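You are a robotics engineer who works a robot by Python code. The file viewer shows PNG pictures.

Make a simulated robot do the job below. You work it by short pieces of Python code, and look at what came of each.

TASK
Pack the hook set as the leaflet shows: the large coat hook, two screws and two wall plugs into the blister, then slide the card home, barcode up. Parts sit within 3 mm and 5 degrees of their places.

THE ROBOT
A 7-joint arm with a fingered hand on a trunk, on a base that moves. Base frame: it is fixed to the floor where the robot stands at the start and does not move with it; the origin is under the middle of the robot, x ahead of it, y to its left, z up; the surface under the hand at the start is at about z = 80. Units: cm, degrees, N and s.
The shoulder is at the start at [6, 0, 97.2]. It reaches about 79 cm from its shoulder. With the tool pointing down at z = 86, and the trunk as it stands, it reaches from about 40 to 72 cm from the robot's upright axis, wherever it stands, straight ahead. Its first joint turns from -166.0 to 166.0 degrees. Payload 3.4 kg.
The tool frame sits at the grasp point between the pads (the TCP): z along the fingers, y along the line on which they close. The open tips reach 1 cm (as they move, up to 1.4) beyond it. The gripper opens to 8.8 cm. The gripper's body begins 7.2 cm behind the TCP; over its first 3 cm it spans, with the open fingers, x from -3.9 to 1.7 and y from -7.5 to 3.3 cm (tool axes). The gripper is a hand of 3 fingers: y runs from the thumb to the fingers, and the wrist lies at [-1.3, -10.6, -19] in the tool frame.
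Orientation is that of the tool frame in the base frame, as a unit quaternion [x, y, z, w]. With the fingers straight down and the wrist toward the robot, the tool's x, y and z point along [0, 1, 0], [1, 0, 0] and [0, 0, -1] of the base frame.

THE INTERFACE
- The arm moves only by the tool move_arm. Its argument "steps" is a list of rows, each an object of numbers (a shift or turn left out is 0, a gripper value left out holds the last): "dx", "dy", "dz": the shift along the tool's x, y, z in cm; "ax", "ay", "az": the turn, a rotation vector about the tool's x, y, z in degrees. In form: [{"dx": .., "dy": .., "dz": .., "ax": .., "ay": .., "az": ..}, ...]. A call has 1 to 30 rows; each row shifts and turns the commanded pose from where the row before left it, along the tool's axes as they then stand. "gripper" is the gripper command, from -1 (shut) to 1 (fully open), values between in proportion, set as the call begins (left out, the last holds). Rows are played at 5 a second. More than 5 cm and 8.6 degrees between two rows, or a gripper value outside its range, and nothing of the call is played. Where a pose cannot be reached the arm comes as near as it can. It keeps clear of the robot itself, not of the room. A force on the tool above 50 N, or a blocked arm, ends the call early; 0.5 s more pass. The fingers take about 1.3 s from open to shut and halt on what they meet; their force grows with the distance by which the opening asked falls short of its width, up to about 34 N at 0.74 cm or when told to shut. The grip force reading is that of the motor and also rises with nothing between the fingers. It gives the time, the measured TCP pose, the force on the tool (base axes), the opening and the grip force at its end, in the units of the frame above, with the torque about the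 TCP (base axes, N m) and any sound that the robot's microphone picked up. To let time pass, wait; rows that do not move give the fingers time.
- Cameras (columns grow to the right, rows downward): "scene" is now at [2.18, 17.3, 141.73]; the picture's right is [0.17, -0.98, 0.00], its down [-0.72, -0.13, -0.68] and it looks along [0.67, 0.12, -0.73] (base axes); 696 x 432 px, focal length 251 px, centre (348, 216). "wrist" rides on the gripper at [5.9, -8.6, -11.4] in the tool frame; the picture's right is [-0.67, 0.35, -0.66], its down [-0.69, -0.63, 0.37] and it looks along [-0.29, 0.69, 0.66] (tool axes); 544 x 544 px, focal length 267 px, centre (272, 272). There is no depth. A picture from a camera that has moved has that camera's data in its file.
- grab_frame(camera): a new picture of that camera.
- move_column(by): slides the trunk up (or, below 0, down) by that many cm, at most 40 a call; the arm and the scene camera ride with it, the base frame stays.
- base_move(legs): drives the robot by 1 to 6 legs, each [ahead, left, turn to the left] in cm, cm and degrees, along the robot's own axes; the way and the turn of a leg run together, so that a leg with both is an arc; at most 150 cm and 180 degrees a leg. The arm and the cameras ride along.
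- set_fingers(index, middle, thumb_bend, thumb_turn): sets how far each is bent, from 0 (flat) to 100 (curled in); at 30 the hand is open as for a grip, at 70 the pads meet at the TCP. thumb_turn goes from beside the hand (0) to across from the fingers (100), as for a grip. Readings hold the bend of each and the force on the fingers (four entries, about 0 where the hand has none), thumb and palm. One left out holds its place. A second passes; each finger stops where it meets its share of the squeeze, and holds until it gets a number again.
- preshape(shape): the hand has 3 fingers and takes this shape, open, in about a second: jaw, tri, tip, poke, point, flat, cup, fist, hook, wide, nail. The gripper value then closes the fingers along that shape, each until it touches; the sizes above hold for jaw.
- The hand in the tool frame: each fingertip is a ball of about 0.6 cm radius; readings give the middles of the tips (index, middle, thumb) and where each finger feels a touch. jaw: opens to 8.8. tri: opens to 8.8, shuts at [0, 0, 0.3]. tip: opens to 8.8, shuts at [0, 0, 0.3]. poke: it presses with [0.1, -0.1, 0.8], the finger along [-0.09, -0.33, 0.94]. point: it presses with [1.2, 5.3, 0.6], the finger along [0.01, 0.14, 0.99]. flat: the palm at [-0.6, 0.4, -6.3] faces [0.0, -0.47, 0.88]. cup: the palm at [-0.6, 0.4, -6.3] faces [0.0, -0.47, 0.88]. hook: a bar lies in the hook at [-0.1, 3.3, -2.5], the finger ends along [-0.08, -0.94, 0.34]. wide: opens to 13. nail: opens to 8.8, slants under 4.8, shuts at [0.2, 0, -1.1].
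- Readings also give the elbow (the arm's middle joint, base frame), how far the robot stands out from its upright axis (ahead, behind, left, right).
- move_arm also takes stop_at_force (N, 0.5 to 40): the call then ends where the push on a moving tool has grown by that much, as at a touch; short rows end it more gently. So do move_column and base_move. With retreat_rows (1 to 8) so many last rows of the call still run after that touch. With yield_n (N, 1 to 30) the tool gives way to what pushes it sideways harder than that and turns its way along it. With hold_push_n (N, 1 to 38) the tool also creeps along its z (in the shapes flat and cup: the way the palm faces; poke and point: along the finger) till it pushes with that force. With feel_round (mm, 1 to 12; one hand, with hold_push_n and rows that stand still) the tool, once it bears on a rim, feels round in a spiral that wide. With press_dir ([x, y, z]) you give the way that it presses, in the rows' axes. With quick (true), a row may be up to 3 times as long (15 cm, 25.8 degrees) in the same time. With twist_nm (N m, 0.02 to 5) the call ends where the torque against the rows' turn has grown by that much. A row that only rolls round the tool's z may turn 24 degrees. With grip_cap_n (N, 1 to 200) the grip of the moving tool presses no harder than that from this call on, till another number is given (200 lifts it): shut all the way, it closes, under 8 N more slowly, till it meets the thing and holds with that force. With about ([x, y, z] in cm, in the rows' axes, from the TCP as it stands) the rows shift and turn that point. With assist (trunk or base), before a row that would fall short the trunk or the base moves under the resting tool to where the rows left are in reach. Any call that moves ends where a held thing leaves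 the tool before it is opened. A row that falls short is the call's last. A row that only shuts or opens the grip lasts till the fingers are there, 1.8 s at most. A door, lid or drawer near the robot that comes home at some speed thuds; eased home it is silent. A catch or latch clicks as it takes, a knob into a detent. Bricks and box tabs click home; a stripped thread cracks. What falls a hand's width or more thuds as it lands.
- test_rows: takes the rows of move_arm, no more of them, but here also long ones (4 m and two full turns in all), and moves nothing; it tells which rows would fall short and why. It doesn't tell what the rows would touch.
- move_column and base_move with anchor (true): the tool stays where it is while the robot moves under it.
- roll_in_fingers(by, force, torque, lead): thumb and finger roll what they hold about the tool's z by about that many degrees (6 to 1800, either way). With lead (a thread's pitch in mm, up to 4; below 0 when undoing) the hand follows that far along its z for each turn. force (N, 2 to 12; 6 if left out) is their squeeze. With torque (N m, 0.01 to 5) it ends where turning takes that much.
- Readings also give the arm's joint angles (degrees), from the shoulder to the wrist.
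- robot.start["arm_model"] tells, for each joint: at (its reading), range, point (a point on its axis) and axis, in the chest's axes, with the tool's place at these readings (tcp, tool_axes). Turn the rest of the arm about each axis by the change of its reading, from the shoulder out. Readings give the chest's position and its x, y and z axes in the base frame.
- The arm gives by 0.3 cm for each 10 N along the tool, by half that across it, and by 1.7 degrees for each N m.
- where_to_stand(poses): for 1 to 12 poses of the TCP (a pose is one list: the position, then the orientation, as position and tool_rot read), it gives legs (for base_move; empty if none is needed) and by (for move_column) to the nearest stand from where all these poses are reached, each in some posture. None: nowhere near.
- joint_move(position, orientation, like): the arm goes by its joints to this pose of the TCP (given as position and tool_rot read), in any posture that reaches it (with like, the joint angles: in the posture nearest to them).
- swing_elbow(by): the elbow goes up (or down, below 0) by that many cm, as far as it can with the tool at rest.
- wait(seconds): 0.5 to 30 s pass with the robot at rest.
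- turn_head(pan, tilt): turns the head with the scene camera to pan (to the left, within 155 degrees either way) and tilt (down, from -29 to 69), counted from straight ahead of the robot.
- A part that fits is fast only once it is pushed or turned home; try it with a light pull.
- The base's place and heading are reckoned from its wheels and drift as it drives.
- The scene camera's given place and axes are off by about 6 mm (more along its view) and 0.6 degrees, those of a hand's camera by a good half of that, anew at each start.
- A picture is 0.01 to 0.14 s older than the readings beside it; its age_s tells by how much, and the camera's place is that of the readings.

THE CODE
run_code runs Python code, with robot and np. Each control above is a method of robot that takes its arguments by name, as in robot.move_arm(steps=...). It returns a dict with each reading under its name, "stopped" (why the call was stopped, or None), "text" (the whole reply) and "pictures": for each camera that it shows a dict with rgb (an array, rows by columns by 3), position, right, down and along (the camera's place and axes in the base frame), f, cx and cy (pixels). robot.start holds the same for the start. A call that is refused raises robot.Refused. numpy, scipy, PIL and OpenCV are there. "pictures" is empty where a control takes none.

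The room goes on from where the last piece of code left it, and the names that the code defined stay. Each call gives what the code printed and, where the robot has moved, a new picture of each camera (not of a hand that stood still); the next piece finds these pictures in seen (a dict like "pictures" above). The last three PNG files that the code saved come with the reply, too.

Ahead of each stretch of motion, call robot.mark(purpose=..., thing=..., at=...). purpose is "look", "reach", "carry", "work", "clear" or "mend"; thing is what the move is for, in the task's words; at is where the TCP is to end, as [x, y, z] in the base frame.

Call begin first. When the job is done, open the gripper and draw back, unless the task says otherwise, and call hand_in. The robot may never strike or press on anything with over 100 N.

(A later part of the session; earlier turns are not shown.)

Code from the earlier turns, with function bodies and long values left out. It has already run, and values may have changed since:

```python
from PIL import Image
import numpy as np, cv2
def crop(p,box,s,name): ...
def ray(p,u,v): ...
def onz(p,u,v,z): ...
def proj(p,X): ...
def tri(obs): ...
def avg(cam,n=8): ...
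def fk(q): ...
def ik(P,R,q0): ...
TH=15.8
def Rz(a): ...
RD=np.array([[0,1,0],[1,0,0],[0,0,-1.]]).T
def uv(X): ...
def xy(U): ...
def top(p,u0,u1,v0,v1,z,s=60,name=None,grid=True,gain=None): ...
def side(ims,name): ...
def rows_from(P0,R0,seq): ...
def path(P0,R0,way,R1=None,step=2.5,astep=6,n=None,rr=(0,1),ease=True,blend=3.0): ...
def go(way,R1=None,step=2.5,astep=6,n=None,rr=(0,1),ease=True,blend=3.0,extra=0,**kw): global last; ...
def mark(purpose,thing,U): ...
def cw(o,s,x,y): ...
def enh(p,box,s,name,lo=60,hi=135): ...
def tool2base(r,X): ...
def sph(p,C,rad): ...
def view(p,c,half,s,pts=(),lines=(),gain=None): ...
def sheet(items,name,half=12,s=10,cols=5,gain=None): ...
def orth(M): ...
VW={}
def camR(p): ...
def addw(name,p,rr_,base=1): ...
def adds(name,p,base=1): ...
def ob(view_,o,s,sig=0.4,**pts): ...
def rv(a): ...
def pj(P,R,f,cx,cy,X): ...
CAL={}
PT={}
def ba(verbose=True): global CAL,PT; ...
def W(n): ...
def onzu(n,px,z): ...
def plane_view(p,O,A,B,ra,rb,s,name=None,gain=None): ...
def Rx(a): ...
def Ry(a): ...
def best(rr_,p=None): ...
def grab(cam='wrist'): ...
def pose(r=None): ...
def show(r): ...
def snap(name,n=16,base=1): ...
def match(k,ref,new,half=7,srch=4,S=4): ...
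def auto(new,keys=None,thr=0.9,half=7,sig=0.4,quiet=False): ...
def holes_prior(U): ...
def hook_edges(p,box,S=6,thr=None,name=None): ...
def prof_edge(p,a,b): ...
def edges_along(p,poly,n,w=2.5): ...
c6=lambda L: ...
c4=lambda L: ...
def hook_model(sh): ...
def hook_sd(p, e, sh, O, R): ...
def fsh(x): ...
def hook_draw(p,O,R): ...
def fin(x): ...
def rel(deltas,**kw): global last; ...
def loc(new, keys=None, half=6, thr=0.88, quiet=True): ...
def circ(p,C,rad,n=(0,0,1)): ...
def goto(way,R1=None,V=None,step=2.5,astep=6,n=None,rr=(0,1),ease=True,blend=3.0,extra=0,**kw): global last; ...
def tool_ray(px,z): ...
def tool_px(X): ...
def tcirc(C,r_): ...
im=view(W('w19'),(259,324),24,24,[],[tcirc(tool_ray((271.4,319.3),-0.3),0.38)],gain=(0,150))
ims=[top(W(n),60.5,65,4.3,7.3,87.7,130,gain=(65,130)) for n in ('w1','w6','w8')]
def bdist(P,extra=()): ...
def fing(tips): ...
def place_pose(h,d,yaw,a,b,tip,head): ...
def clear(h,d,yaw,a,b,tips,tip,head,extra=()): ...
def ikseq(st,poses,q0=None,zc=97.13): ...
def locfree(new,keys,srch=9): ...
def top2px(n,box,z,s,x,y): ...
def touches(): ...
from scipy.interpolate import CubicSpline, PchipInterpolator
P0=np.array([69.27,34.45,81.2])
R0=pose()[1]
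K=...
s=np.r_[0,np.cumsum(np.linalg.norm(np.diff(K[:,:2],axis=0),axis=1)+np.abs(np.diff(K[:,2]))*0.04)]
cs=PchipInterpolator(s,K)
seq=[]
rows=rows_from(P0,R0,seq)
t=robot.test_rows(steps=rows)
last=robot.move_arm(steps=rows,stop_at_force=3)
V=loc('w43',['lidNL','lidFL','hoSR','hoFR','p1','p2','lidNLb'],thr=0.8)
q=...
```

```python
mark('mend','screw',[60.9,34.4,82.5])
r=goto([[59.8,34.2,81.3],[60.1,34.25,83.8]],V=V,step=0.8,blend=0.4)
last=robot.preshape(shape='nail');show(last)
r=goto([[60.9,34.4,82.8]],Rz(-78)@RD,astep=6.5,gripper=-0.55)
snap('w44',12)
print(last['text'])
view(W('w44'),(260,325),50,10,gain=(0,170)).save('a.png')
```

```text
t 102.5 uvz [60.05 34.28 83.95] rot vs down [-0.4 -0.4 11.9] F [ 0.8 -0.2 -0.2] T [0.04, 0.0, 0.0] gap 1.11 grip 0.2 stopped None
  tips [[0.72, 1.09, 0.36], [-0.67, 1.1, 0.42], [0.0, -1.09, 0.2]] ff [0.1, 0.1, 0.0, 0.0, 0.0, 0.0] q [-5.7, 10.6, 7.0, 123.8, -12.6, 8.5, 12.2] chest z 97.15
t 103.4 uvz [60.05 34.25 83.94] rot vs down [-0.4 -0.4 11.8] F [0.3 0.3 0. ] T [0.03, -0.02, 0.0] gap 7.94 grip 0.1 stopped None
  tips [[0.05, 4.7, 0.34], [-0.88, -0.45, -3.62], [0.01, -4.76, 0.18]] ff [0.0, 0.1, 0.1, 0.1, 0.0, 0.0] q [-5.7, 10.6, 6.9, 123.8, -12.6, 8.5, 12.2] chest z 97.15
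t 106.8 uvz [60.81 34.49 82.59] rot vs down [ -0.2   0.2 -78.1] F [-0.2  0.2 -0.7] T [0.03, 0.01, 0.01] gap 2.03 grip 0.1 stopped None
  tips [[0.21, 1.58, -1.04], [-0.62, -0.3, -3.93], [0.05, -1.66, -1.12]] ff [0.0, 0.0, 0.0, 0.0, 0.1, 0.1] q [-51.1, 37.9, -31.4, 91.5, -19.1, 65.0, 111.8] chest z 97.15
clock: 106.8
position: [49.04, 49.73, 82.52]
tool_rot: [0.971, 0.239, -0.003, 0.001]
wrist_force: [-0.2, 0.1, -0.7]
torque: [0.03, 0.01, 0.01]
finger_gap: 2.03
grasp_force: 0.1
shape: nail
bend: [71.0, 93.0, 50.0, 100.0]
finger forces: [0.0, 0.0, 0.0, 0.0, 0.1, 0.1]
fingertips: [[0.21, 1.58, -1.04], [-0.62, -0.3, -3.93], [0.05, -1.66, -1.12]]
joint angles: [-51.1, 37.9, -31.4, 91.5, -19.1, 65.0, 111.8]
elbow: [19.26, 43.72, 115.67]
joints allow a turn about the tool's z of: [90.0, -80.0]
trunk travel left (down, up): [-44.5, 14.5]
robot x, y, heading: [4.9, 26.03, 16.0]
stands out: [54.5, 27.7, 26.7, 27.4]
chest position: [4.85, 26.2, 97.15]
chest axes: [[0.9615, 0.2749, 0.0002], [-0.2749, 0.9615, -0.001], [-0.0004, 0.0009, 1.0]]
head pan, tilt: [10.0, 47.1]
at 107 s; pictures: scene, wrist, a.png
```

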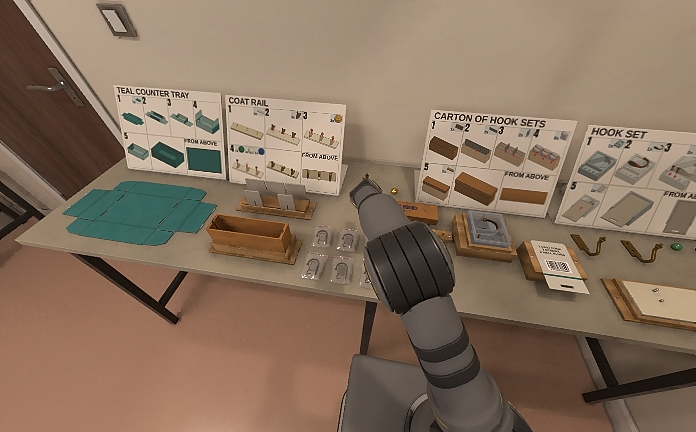

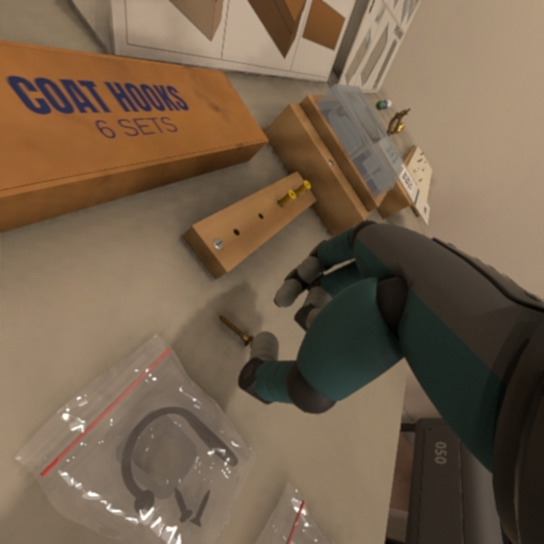

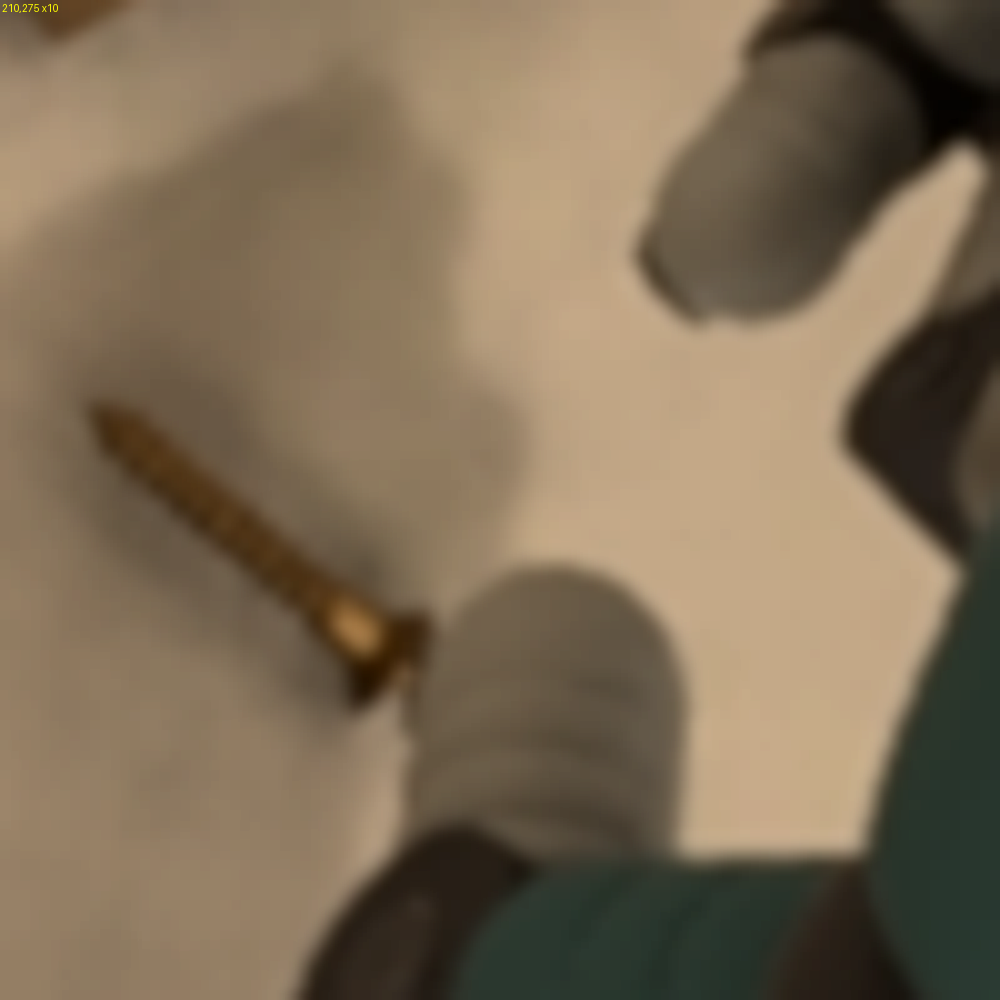

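```python
V=loc('w44',['hoSL','hoFL','hoNL','o1','o2','p1','p2','lidNR','lidFR','jigSL','lidNRb'],thr=0.8)
H=onzu('w44',(249.2,341.3),80.40);T=onzu('w44',(218.8,315.4),80.16)
print(H,T,np.linalg.norm(T-H),np.degrees(np.arctan2(*(T-H)[1::-1])))
top(W('w44'),58,65,31,38,80.28,s=130,name='a.png',gain=(0,190))
pts=[tool_px([x])[0] if tool_px([x]).ndim>1 else tool_px([x]) for x in last['fingertips']]
print(pts)
view(W('w44'),(275,325),60,8,pts=pts,gain=(0,170)).save('b.png')
view(W('w44'),(255,220),80,6,pts=proj(W('w44'),np.array([xy(PT[k]) for k in ['hoSL','hoFL','hoNL','o1','o2','p1','p2','lidNR','jigSL','lidNRb']]))).save('c.png')
```

```text
w44 tcp [60.83 34.45 82.57] n 6 cost 44.9 corr [ 0.03 -0.03 -0.02  0.01  0.   -0.26]
[60.1050912  34.33780776 80.4       ] [62.54478378 34.74395544 80.16      ] 2.484885464721805 9.451633719245697
[array([283.48530405, 297.41502506]), array([325.62667323, 319.3538523 ]), array([265.2114003, 345.9650847])]
at 107 s; pictures: a.png, b.png, c.png
```

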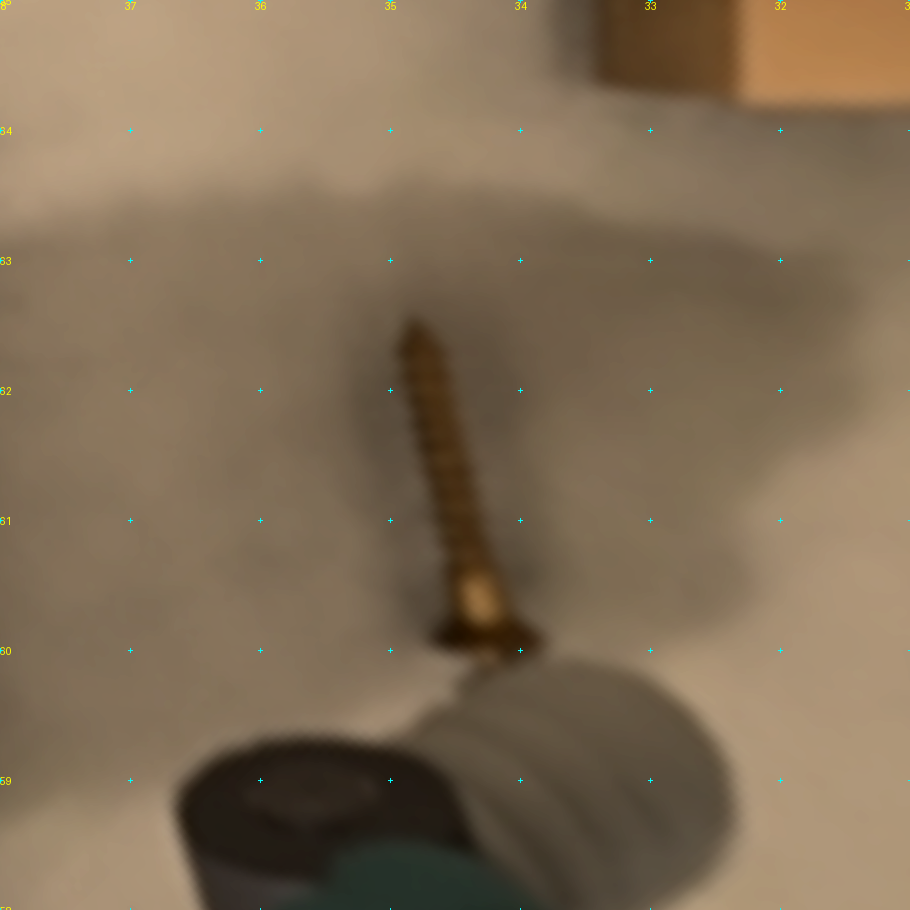

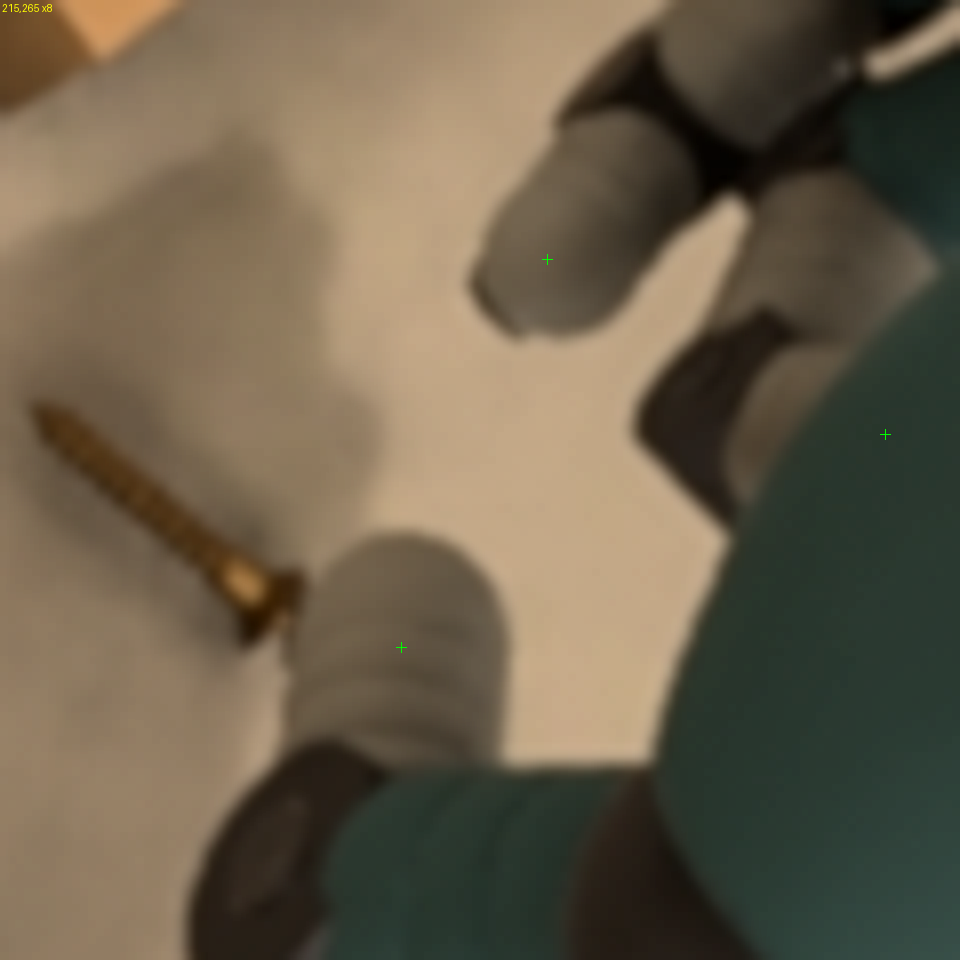

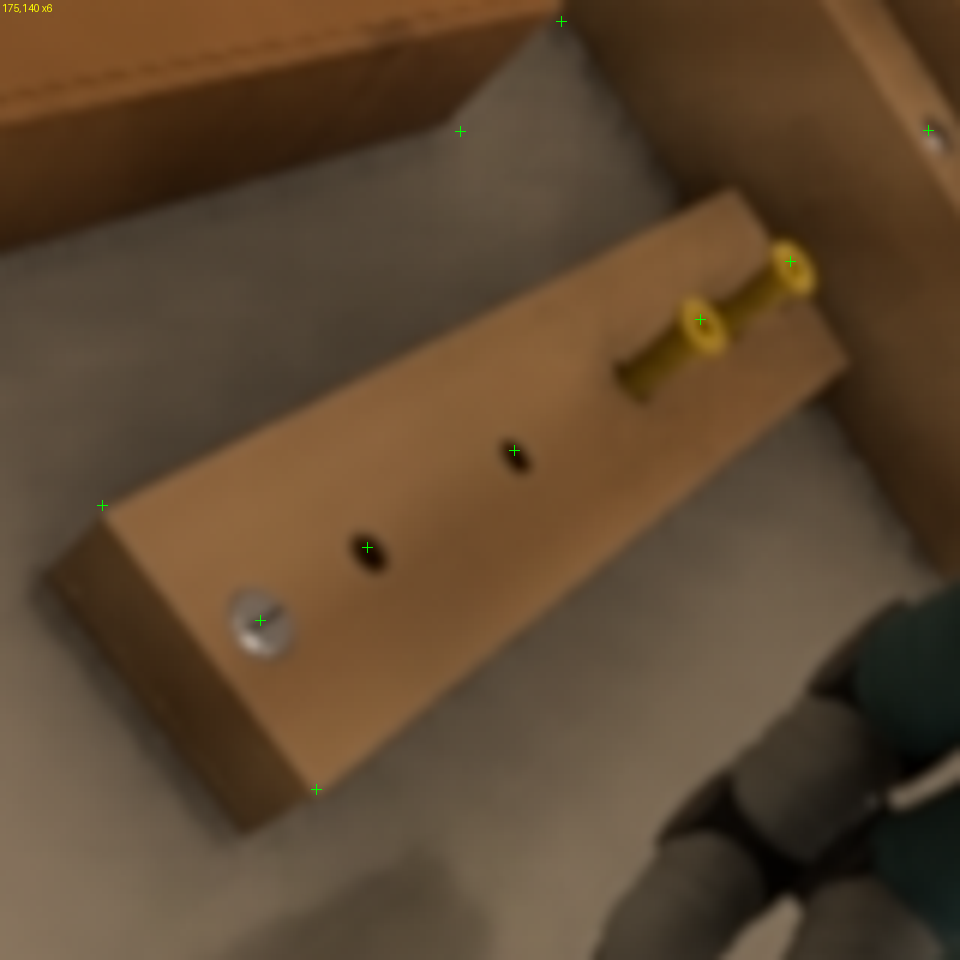

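```python
snap('w44',12)
BGH4=['hoSL','hoFL','hoNL','o1','o2','p1','p2','jigSL','hoSR','hoFR']
V=loc('w44',BGH4,thr=0.8)
H=onzu('w44',(249.2,341.3),80.40);T=onzu('w44',(218.8,315.4),80.16);d=(T-H)/np.linalg.norm(T-H)
print(H,T,np.degrees(np.arctan2(d[1],d[0])))
Rn=Rz(-80)@RD
G=H+0.68*d-0.17*Rn[:,0]; print(G)
mark('mend','screw',[G[0],G[1],79.6])
r=goto([[G[0],G[1],81.3],[G[0],G[1],80.1]],Rn,V=V,step=0.7,blend=0.6)
snap('w45',12);V=loc('w45',BGH4,thr=0.8)
view(W('w45'),(270,318),40,12,gain=(0,150),pts=tool_px(np.array([[0.17,0,-0.25],[0.17,0,-0.7]]))).save('a.png')
```

```text
w44 tcp [60.83 34.44 82.58] n 7 cost 46.1 corr [ 0.03 -0.05 -0.01  0.01 -0.   -0.08]
[60.09986186 34.31755681 80.4       ] [62.54005687 34.73163278 80.16      ] 9.630765173882766
[60.5997311  34.40126827 80.3343705 ]
t 108.0 uvz [60.66 34.45 80.04] rot vs down [ -0.    0.5 -79.6] F [ 0.2 -0.3 -0.3] T [-0.06, 0.01, 0.04] gap 2.03 grip 0.0 stopped None
  tips [[0.21, 1.58, -1.04], [-0.62, -0.3, -3.93], [0.05, -1.66, -1.12]] ff [0.1, 0.1, 0.1, 0.0, 0.0, 0.0] q [-50.5, 40.9, -30.7, 92.0, -17.7, 62.5, 114.0] chest z 97.15
w45 tcp [60.63 34.38 80.07] n 5 cost 2.8 corr [-0.01 -0.08  0.03  0.01 -0.    0.02]
at 108 s; pictures: scene, wrist, a.png
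```

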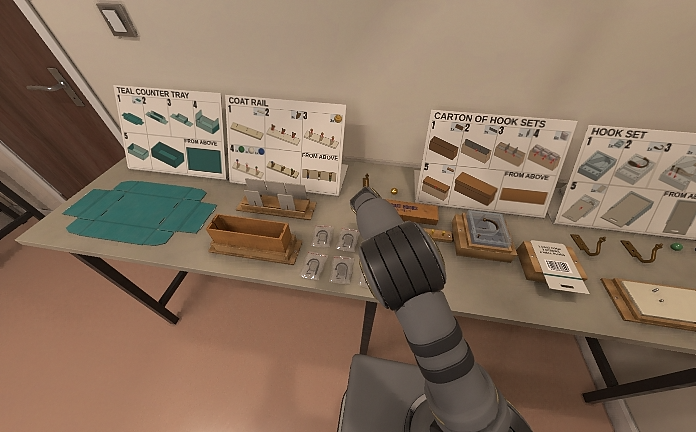

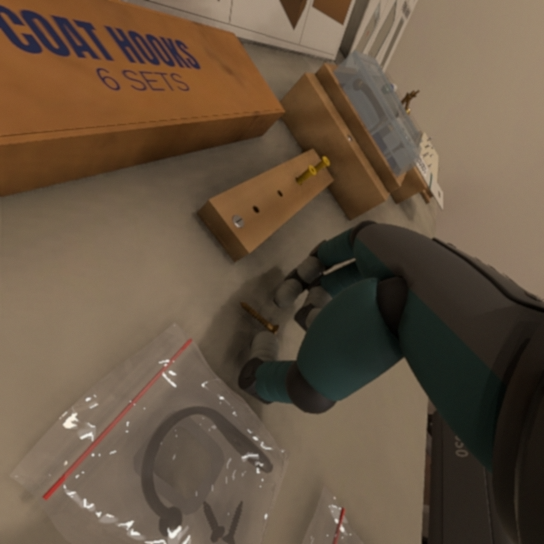

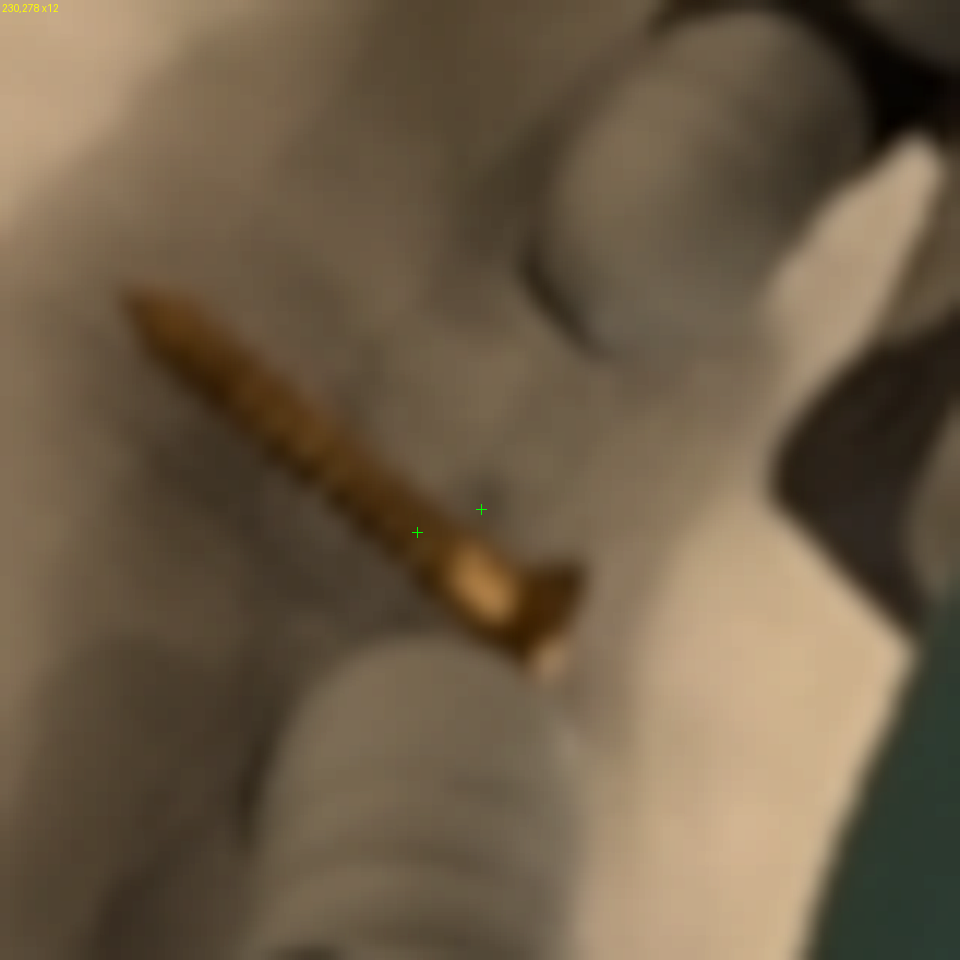

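```python
last=robot.move_arm(steps=[dict(dx=-0.05,dz=0.2),dict(dx=-0.04,dz=0.2),dict(dz=0.15),dict(dz=0.15),dict(dz=0.1)],stop_at_force=2.5);show(last);print(last.get('touch'))
last=robot.move_arm(steps=[dict(dx=0.0)]*8,gripper=-1,grip_cap_n=5,hold_push_n=3);show(last);print(last['text'])
snap('w46',12)
view(W('w46'),(270,318),40,12,gain=(0,150)).save('a.png')
```

```text
t 109.7 uvz [60.52 34.52 79.58] rot vs down [ -0.    0.4 -79.6] F [ 0.9 -0.2  1.9] T [-0.03, -0.01, -0.02] gap 2.0 grip 0.0 stopped stopped in row 5: the force on the tool changed by as much as was asked; the commanded pose now lies on the row's line, as far along as the tool got
  tips [[0.21, 1.58, -1.04], [-0.62, -0.3, -3.93], [0.15, -1.74, -1.05]] ff [2.2, 0.1, 0.1, 0.0, 0.0, 0.1] q [-50.6, 41.4, -30.6, 92.3, -17.7, 61.9, 114.4] chest z 97.15
  >> touch: [[0.48, 1.2, -0.48], -, -]
  >> stopped in row 5: the force on the tool changed by as much as was asked; the commanded pose now lies on the row's line, as far along as the tool got
[[0.48, 1.2, -0.48], None, None]
t 112.5 uvz [60.51 34.51 79.54] rot vs down [  0.1   0.4 -79.6] F [-0.4  0.3  3.4] T [0.03, -0.01, -0.02] gap 0.01 grip 5.0 stopped None
  tips [[0.4, 0.3, -1.1], [-0.76, -0.2, -4.85], [0.25, -0.84, -1.2]] ff [4.9, 0.1, 0.0, 0.1, 4.6, 0.1] q [-50.6, 41.4, -30.6, 92.4, -17.6, 61.8, 114.5] chest z 97.15
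  >> mean force: [0.31, -0.4, 2.48]
  >> touch: [[0.38, 0.03, -0.8], -, [0.22, -0.35, -1.02]]
clock: 112.5
position: [48.86, 49.66, 79.49]
tool_rot: [0.974, 0.226, -0.002, -0.003]
wrist_force: [-0.5, 0.2, 3.4]
mean force: [0.31, -0.4, 2.48]
torque: [0.03, -0.01, -0.02]
finger_gap: 0.01
grasp_force: 5.0
shape: nail
bend: [76.0, 100.0, 50.0, 100.0]
finger forces: [4.9, 0.1, 0.0, 0.1, 4.6, 0.1]
fingertips: [[0.4, 0.3, -1.1], [-0.76, -0.2, -4.85], [0.25, -0.84, -1.2]]
touch: [[0.38, 0.03, -0.8], -, [0.22, -0.35, -1.02]]
joint angles: [-50.6, 41.4, -30.6, 92.4, -17.6, 61.8, 114.5]
elbow: [20.05, 45.06, 114.87]
joints allow a turn about the tool's z of: [90.0, -80.0]
trunk travel left (down, up): [-44.5, 14.5]
robot x, y, heading: [4.9, 26.03, 16.0]
stands out: [54.5, 27.7, 26.6, 27.4]
chest position: [4.83, 26.19, 97.15]
chest axes: [[0.9615, 0.2749, 0.0004], [-0.2749, 0.9615, -0.001], [-0.0006, 0.0008, 1.0]]
head pan, tilt: [10.0, 47.1]
at 113 s; pictures: scene, wrist, a.png
```

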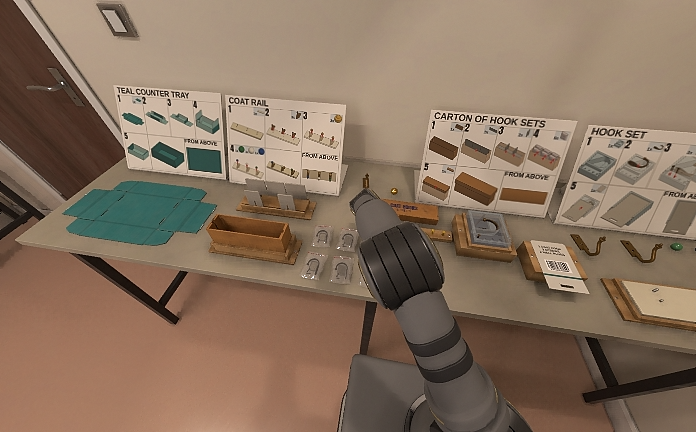

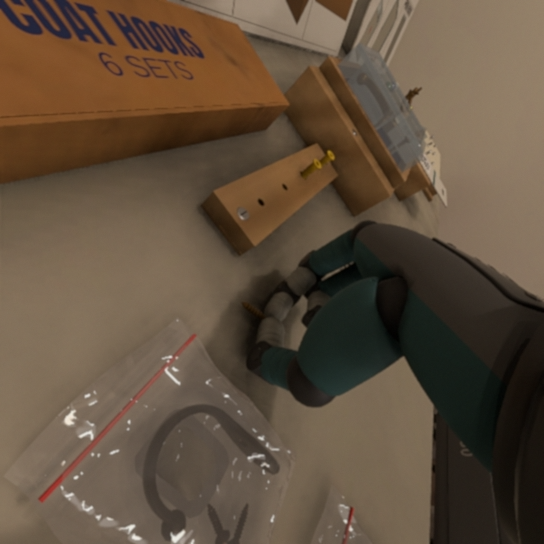

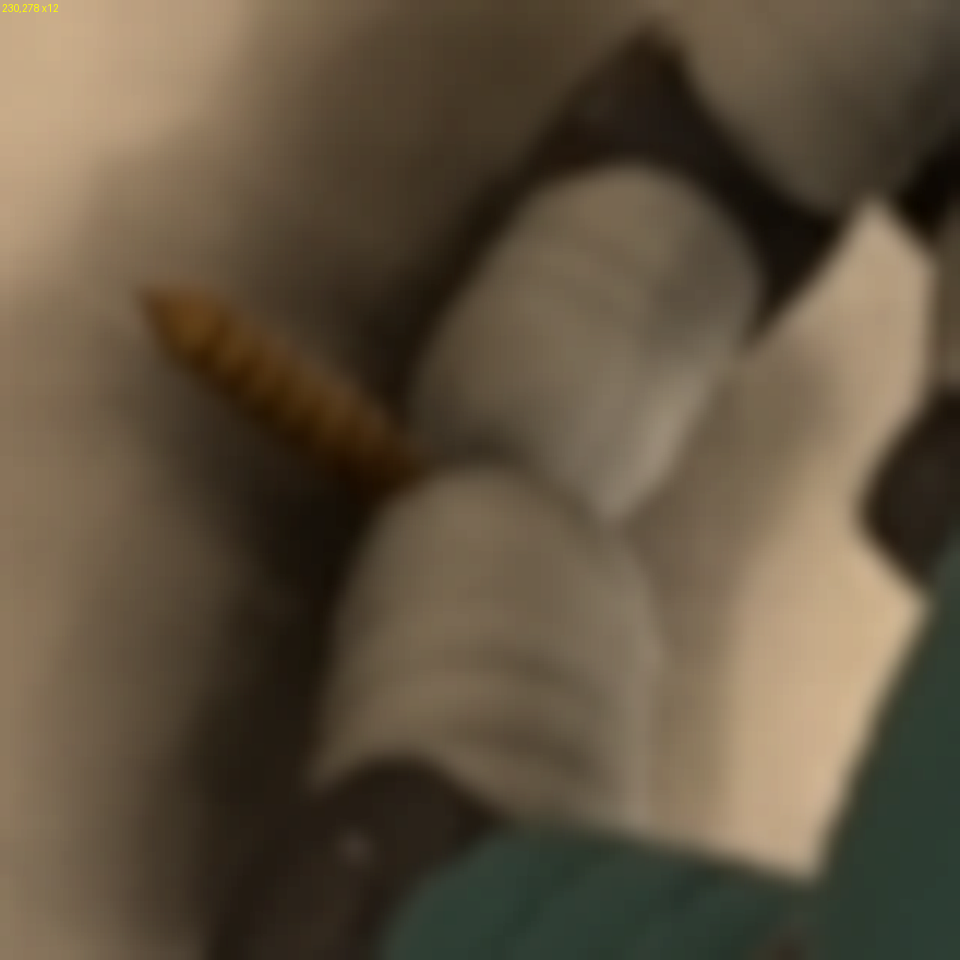

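```python
mark('mend','screw',[60.5,34.5,82])
r=rel([[0,0,0.5],[0,0,0.8],[0,0,0.8]]);print(last['text'])
snap('w47',12)
view(W('w47'),(270,318),40,12,gain=(0,170)).save('a.png')
```

```text
t 113.5 uvz [60.39 34.41 81.44] rot vs down [  0.1   0.5 -79.6] F [0.7 0.2 0.4] T [0.02, 0.0, -0.01] gap 0.01 grip 4.7 stopped None
  tips [[0.4, 0.3, -1.1], [-0.76, -0.2, -4.85], [0.25, -0.84, -1.2]] ff [3.5, 0.0, 0.0, 0.0, 3.1, 0.0] q [-51.1, 38.9, -31.2, 92.5, -18.2, 63.9, 113.5] chest z 97.15
  >> touch: [[0.21, -0.05, -0.74], -, [0.38, -0.42, -0.9]]
clock: 113.5
position: [48.71, 49.55, 81.45]
tool_rot: [0.974, 0.227, -0.002, -0.003]
wrist_force: [0.6, 0.4, 0.4]
torque: [0.02, 0.0, -0.01]
finger_gap: 0.01
grasp_force: 4.7
shape: nail
bend: [76.0, 100.0, 50.0, 100.0]
finger forces: [3.5, 0.0, 0.0, 0.0, 3.1, 0.0]
fingertips: [[0.4, 0.3, -1.1], [-0.76, -0.2, -4.85], [0.25, -0.84, -1.2]]
touch: [[0.21, -0.05, -0.74], -, [0.38, -0.42, -0.9]]
joint angles: [-51.1, 38.9, -31.2, 92.5, -18.2, 63.9, 113.5]
elbow: [19.67, 44.08, 115.81]
joints allow a turn about the tool's z of: [90.0, -80.0]
trunk travel left (down, up): [-44.5, 14.5]
robot x, y, heading: [4.9, 26.03, 16.0]
stands out: [54.4, 27.7, 26.6, 27.4]
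chest position: [4.85, 26.19, 97.15]
chest axes: [[0.9615, 0.2749, 0.0002], [-0.2749, 0.9615, -0.001], [-0.0005, 0.0009, 1.0]]
head pan, tilt: [10.0, 47.1]
at 114 s; pictures: scene, wrist, a.png
```

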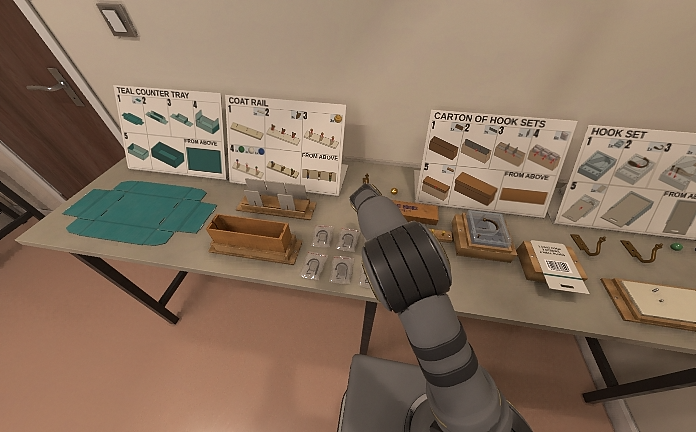

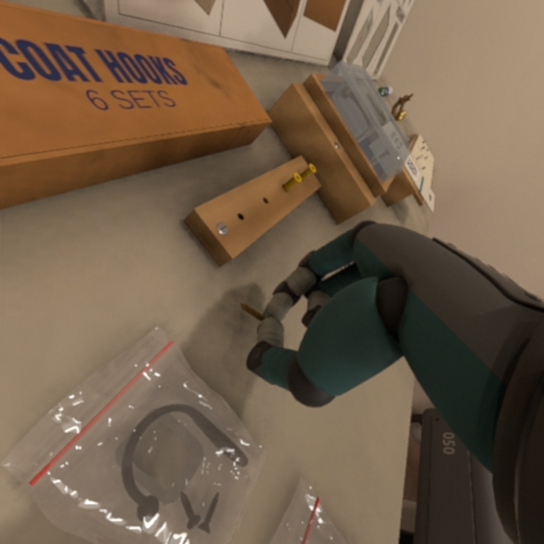

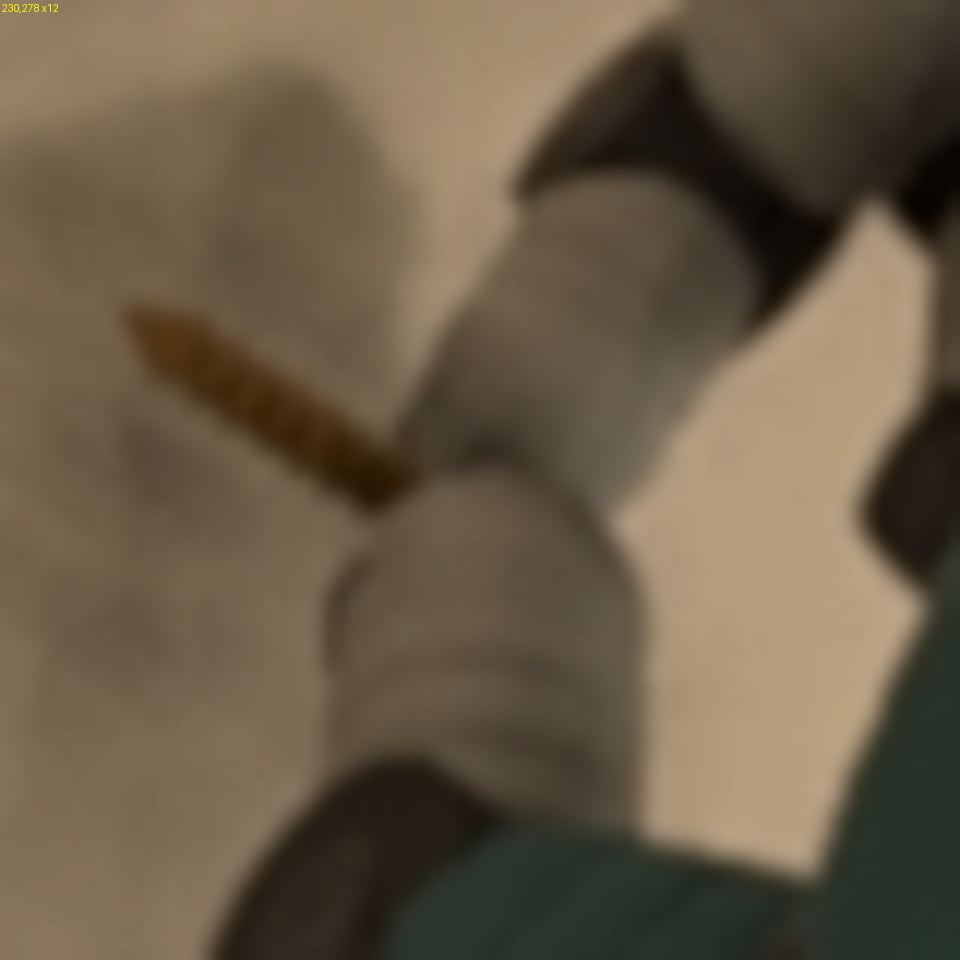

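```python
p0=last['pictures']['wrist']
last=robot.wait(seconds=2);show(last)
snap('w48',12)
ims=[view(p,(258,312),24,10,gain=(0,170)) for p in (W('w46'),p0,W('w47'),W('w48'))]
im=Image.new('RGB',(960,960))
for i,x in enumerate(ims): im.paste(x,(480*(i%2),480*(i//2)))
im.save('a.png')
```

```text
Traceback (most recent call last):
  File "code84", line 1, in <module>
    p0=last['pictures']['wrist']
       ~~~~~~~~~~~~~~~~^^^^^^^^^
KeyError: 'wrist'
at 114 s; pictures: none, as the robot has not moved
```

```python
last=robot.wait(seconds=2);show(last)
snap('w48',12)
ims=[view(p,(258,312),24,10,gain=(0,170)) for p in (W('w46'),W('w47'),W('w48'))]
im=Image.new('RGB',(960,960))
for i,x in enumerate(ims): im.paste(x,(480*(i%2),480*(i//2)))
im.save('a.png')
```

```text
t 115.5 uvz [60.4  34.42 81.43] rot vs down [  0.1   0.5 -79.6] F [ 0.8 -0.5  0.1] T [-0.05, -0.01, 0.02] gap 0.01 grip 5.0 stopped None
  tips [[0.27, 0.28, -1.01], [-0.76, -0.2, -4.85], [0.21, -0.8, -1.1]] ff [4.4, 0.1, 0.1, 0.0, 4.0, 0.0] q [-51.1, 38.9, -31.2, 92.4, -18.2, 63.9, 113.5] chest z 97.15
  >> mean force: [0.06, 0.13, 0.07]
  >> touch: [[0.24, -0.12, -0.82], -, [0.22, -0.4, -0.77]]
at 116 s; pictures: scene, wrist, a.png
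```

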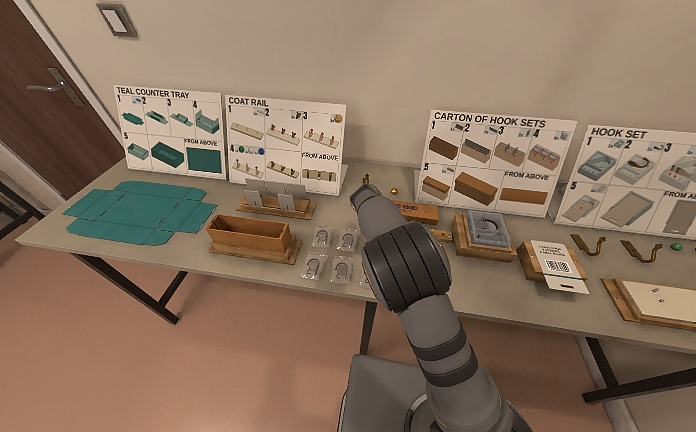

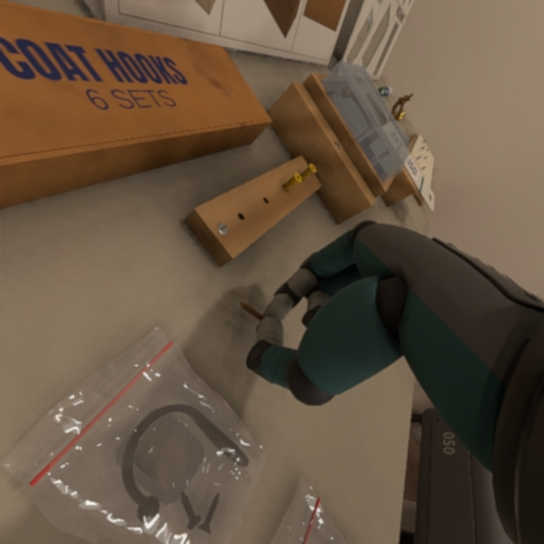

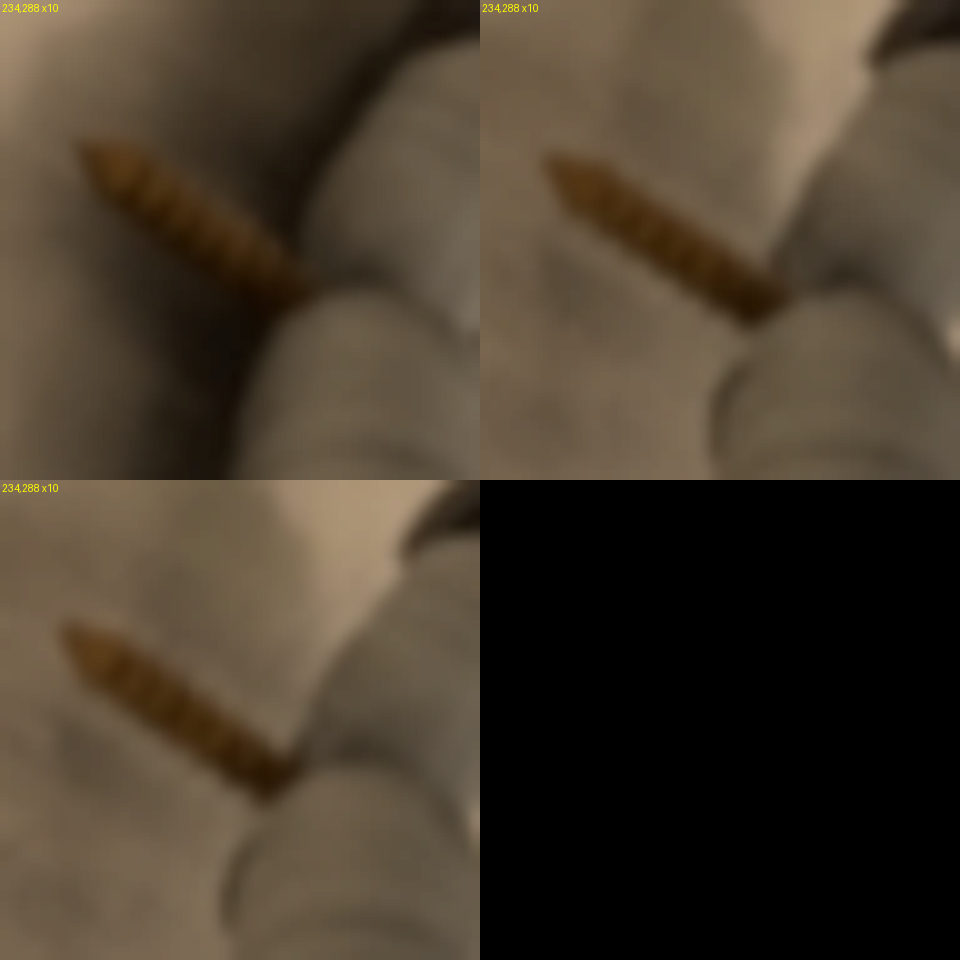

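```python
V=loc('w46',BGH4,thr=0.8)
T=onzu('w46',(241.6,302.4),80.17);print('tip on table in tool',V['Rt'].T@(T-V['tcp']))
def tool_rayx(px,x):
    d=CAL['C']@np.array([(px[0]-272)/267.3,(px[1]-272)/267.3,1]);return CAL['M']+d*(x-CAL['M'][0])/d[0]
for x in (1.85,1.95,2.05,2.15): print(tool_rayx((239.8,302.3),x).round(2))
for x in (0.4,0.5,0.6,0.7,0.8): print(tool_rayx((260.5,317.4),x).round(2))
print('DIP',tool_rayx((290,289),0.3).round(2),'PIP',tool_rayx((305,275),0.3).round(2),tool_rayx((312,268),0.3).round(2),'MCP',tool_rayx((360,240),0.3).round(2),'thumb',tool_rayx((259,356),0.2).round(2),tool_rayx((308,385),0.2).round(2))
V=loc('w48',BGH4,thr=0.8)
ps=avg('scene',16)
cpos=W('w48')['position'];cp=proj(ps,np.array([cpos]))
print(cp,np.linalg.norm(cpos-ps['position']))
view(ps,cp[0],25,18,pts=cp,gain=(0,200)).save('a.png')
view(W('w48'),(290,320),100,5,gain=(0,200)).save('b.png')
```

```text
w46 tcp [60.49 34.47 79.53] n 5 cost 2.6 corr [-0.   -0.05 -0.    0.02  0.    0.02]
tip on table in tool [ 2.0702032  -0.36649502 -0.64003398]
[1.85 0.18 0.2 ]
[ 1.95 -0.02 -0.08]
[ 2.05 -0.22 -0.35]
[ 2.15 -0.43 -0.62]
[0.4  0.26 0.03]
[ 0.5   0.11 -0.17]
[ 0.6  -0.04 -0.37]
[ 0.7  -0.19 -0.57]
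[ 0.8  -0.34 -0.77]
DIP [ 0.3   1.99 -1.47] PIP [ 0.3   2.75 -2.35] [ 0.3   3.15 -2.74] MCP [ 0.3   3.59 -5.77] thumb [ 0.2  -2.36 -1.23] [ 0.2  -4.11 -4.87]
w48 tcp [60.38 34.43 81.38] n 5 cost 2.5 corr [-0.02  0.   -0.04  0.01  0.01  0.03]
[[371.71944361 203.77387481]] 70.71577742021962
at 116 s; pictures: a.png, b.png
```

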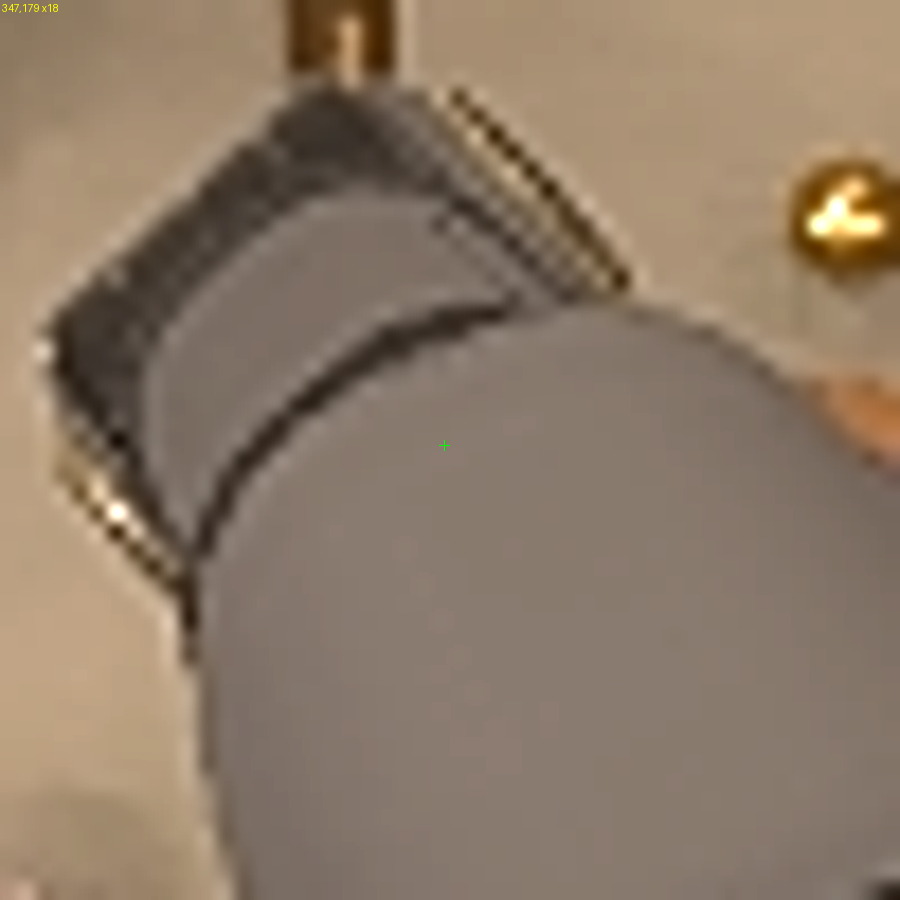

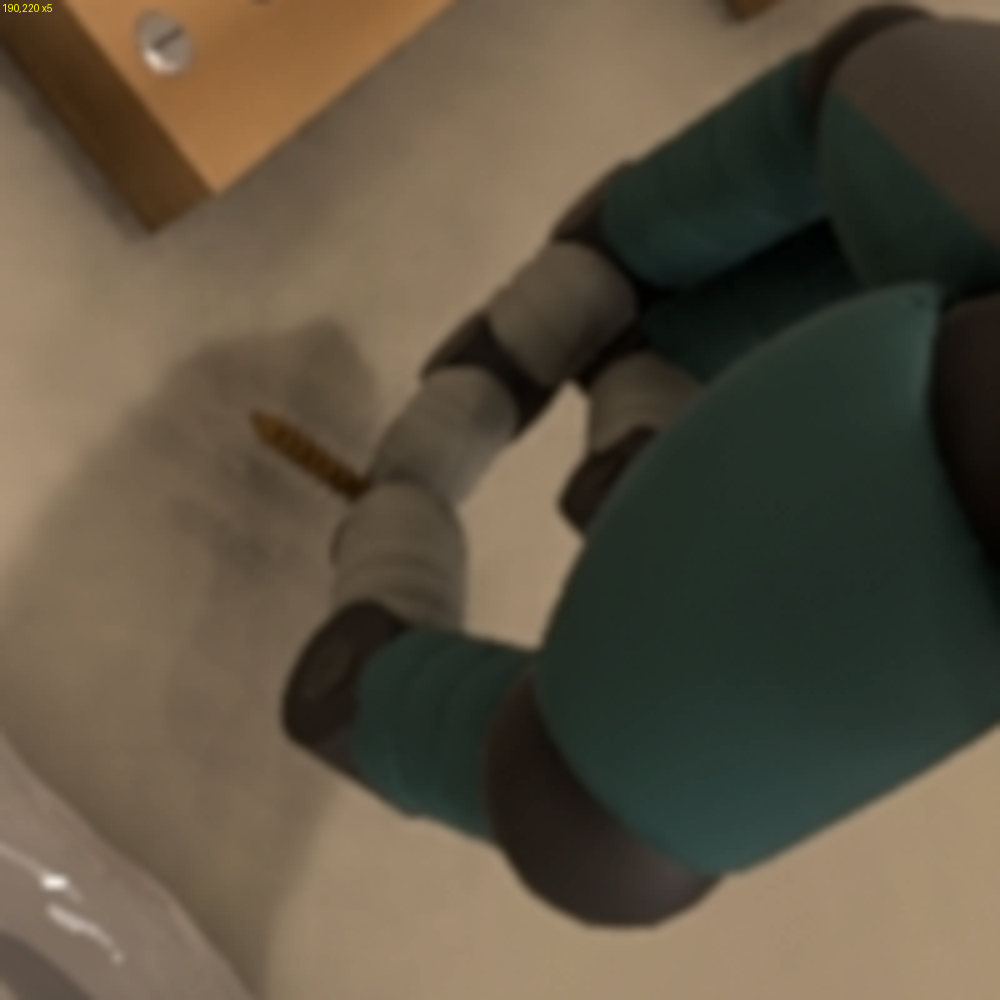

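```python
from scipy.ndimage import map_coordinates, gaussian_filter1d
def fimg(n): return W(n)['rgb'].astype(float)
def strip(n,A,B,L=1.7,w=0.45,ds=0.01):
    # A tip, B other point in uv coords; resample along the axis
    p=W(n);a=(B-A)/np.linalg.norm(B-A);cam=uv(p['position']);e=np.cross(a,A-cam);e/=np.linalg.norm(e)
    s=np.arange(-0.3,L,ds);t=np.arange(-w,w,ds)
    X=A+s[None,:,None]*a+t[:,None,None]*e
    px=proj(p,X.reshape(-1,3)@Rz(TH).T)-0.5
    im=np.stack([map_coordinates(fimg(n)[...,c],[px[:,1],px[:,0]],order=3) for c in range(3)],-1).reshape(len(t),len(s),3)
    return s,t,im
def t2u(n,X): return VW[n]['tcp']+VW[n]['Rt']@np.array(X)
cases=[('w44',onzu('w44',(218.8,315.4),80.16),onzu('w44',(249.2,341.3),80.40)),('w45',onzu('w45',(240.3,302.3),80.16),onzu('w45',(275.4,329.8),80.40)),
 ('w48',t2u('w48',tool_rayx((239.8,302.3),2.09)),t2u('w48',tool_rayx((260.5,317.4),0.74)))]
ims=[]
for n,A,B in cases:
    s,t,im=strip(n,A,B);ims.append(im)
    pr=im[np.abs(t)<0.09,:,0].mean(0);pr=pr-gaussian_filter1d(pr,12)
    m=(s>0.3)&(s<1.3);Ps=np.arange(0.1,0.3,0.001)
    amp=[abs(np.sum(pr[m]*np.hanning(m.sum())*np.exp(2j*np.pi*s[m]/P))) for P in Ps]
    P=Ps[np.argmax(amp)];print(n,A.round(2),B.round(2),P,max(amp),np.angle(np.sum(pr[m]*np.hanning(m.sum())*np.exp(2j*np.pi*s[m]/P))))
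im=np.concatenate(ims,0);Image.fromarray(np.clip((im-20)*2.2,0,255).astype(np.uint8)).resize((1000,1350),Image.BICUBIC).save('a.png')
```

```text
w44 [62.54 34.73 80.16] [60.1  34.32 80.4 ] 0.17700000000000007 30.28144921597507 1.0624184626210609
w45 [62.53 34.74 80.16] [60.06 34.2  80.4 ] 0.1970000000000001 32.45854834212878 -2.014118156121651
w48 [62.39 35.1  81.83] [61.07 34.81 82.03] 0.18100000000000008 49.77639245490533 -1.43905736335059
at 116 s; pictures: a.png
```

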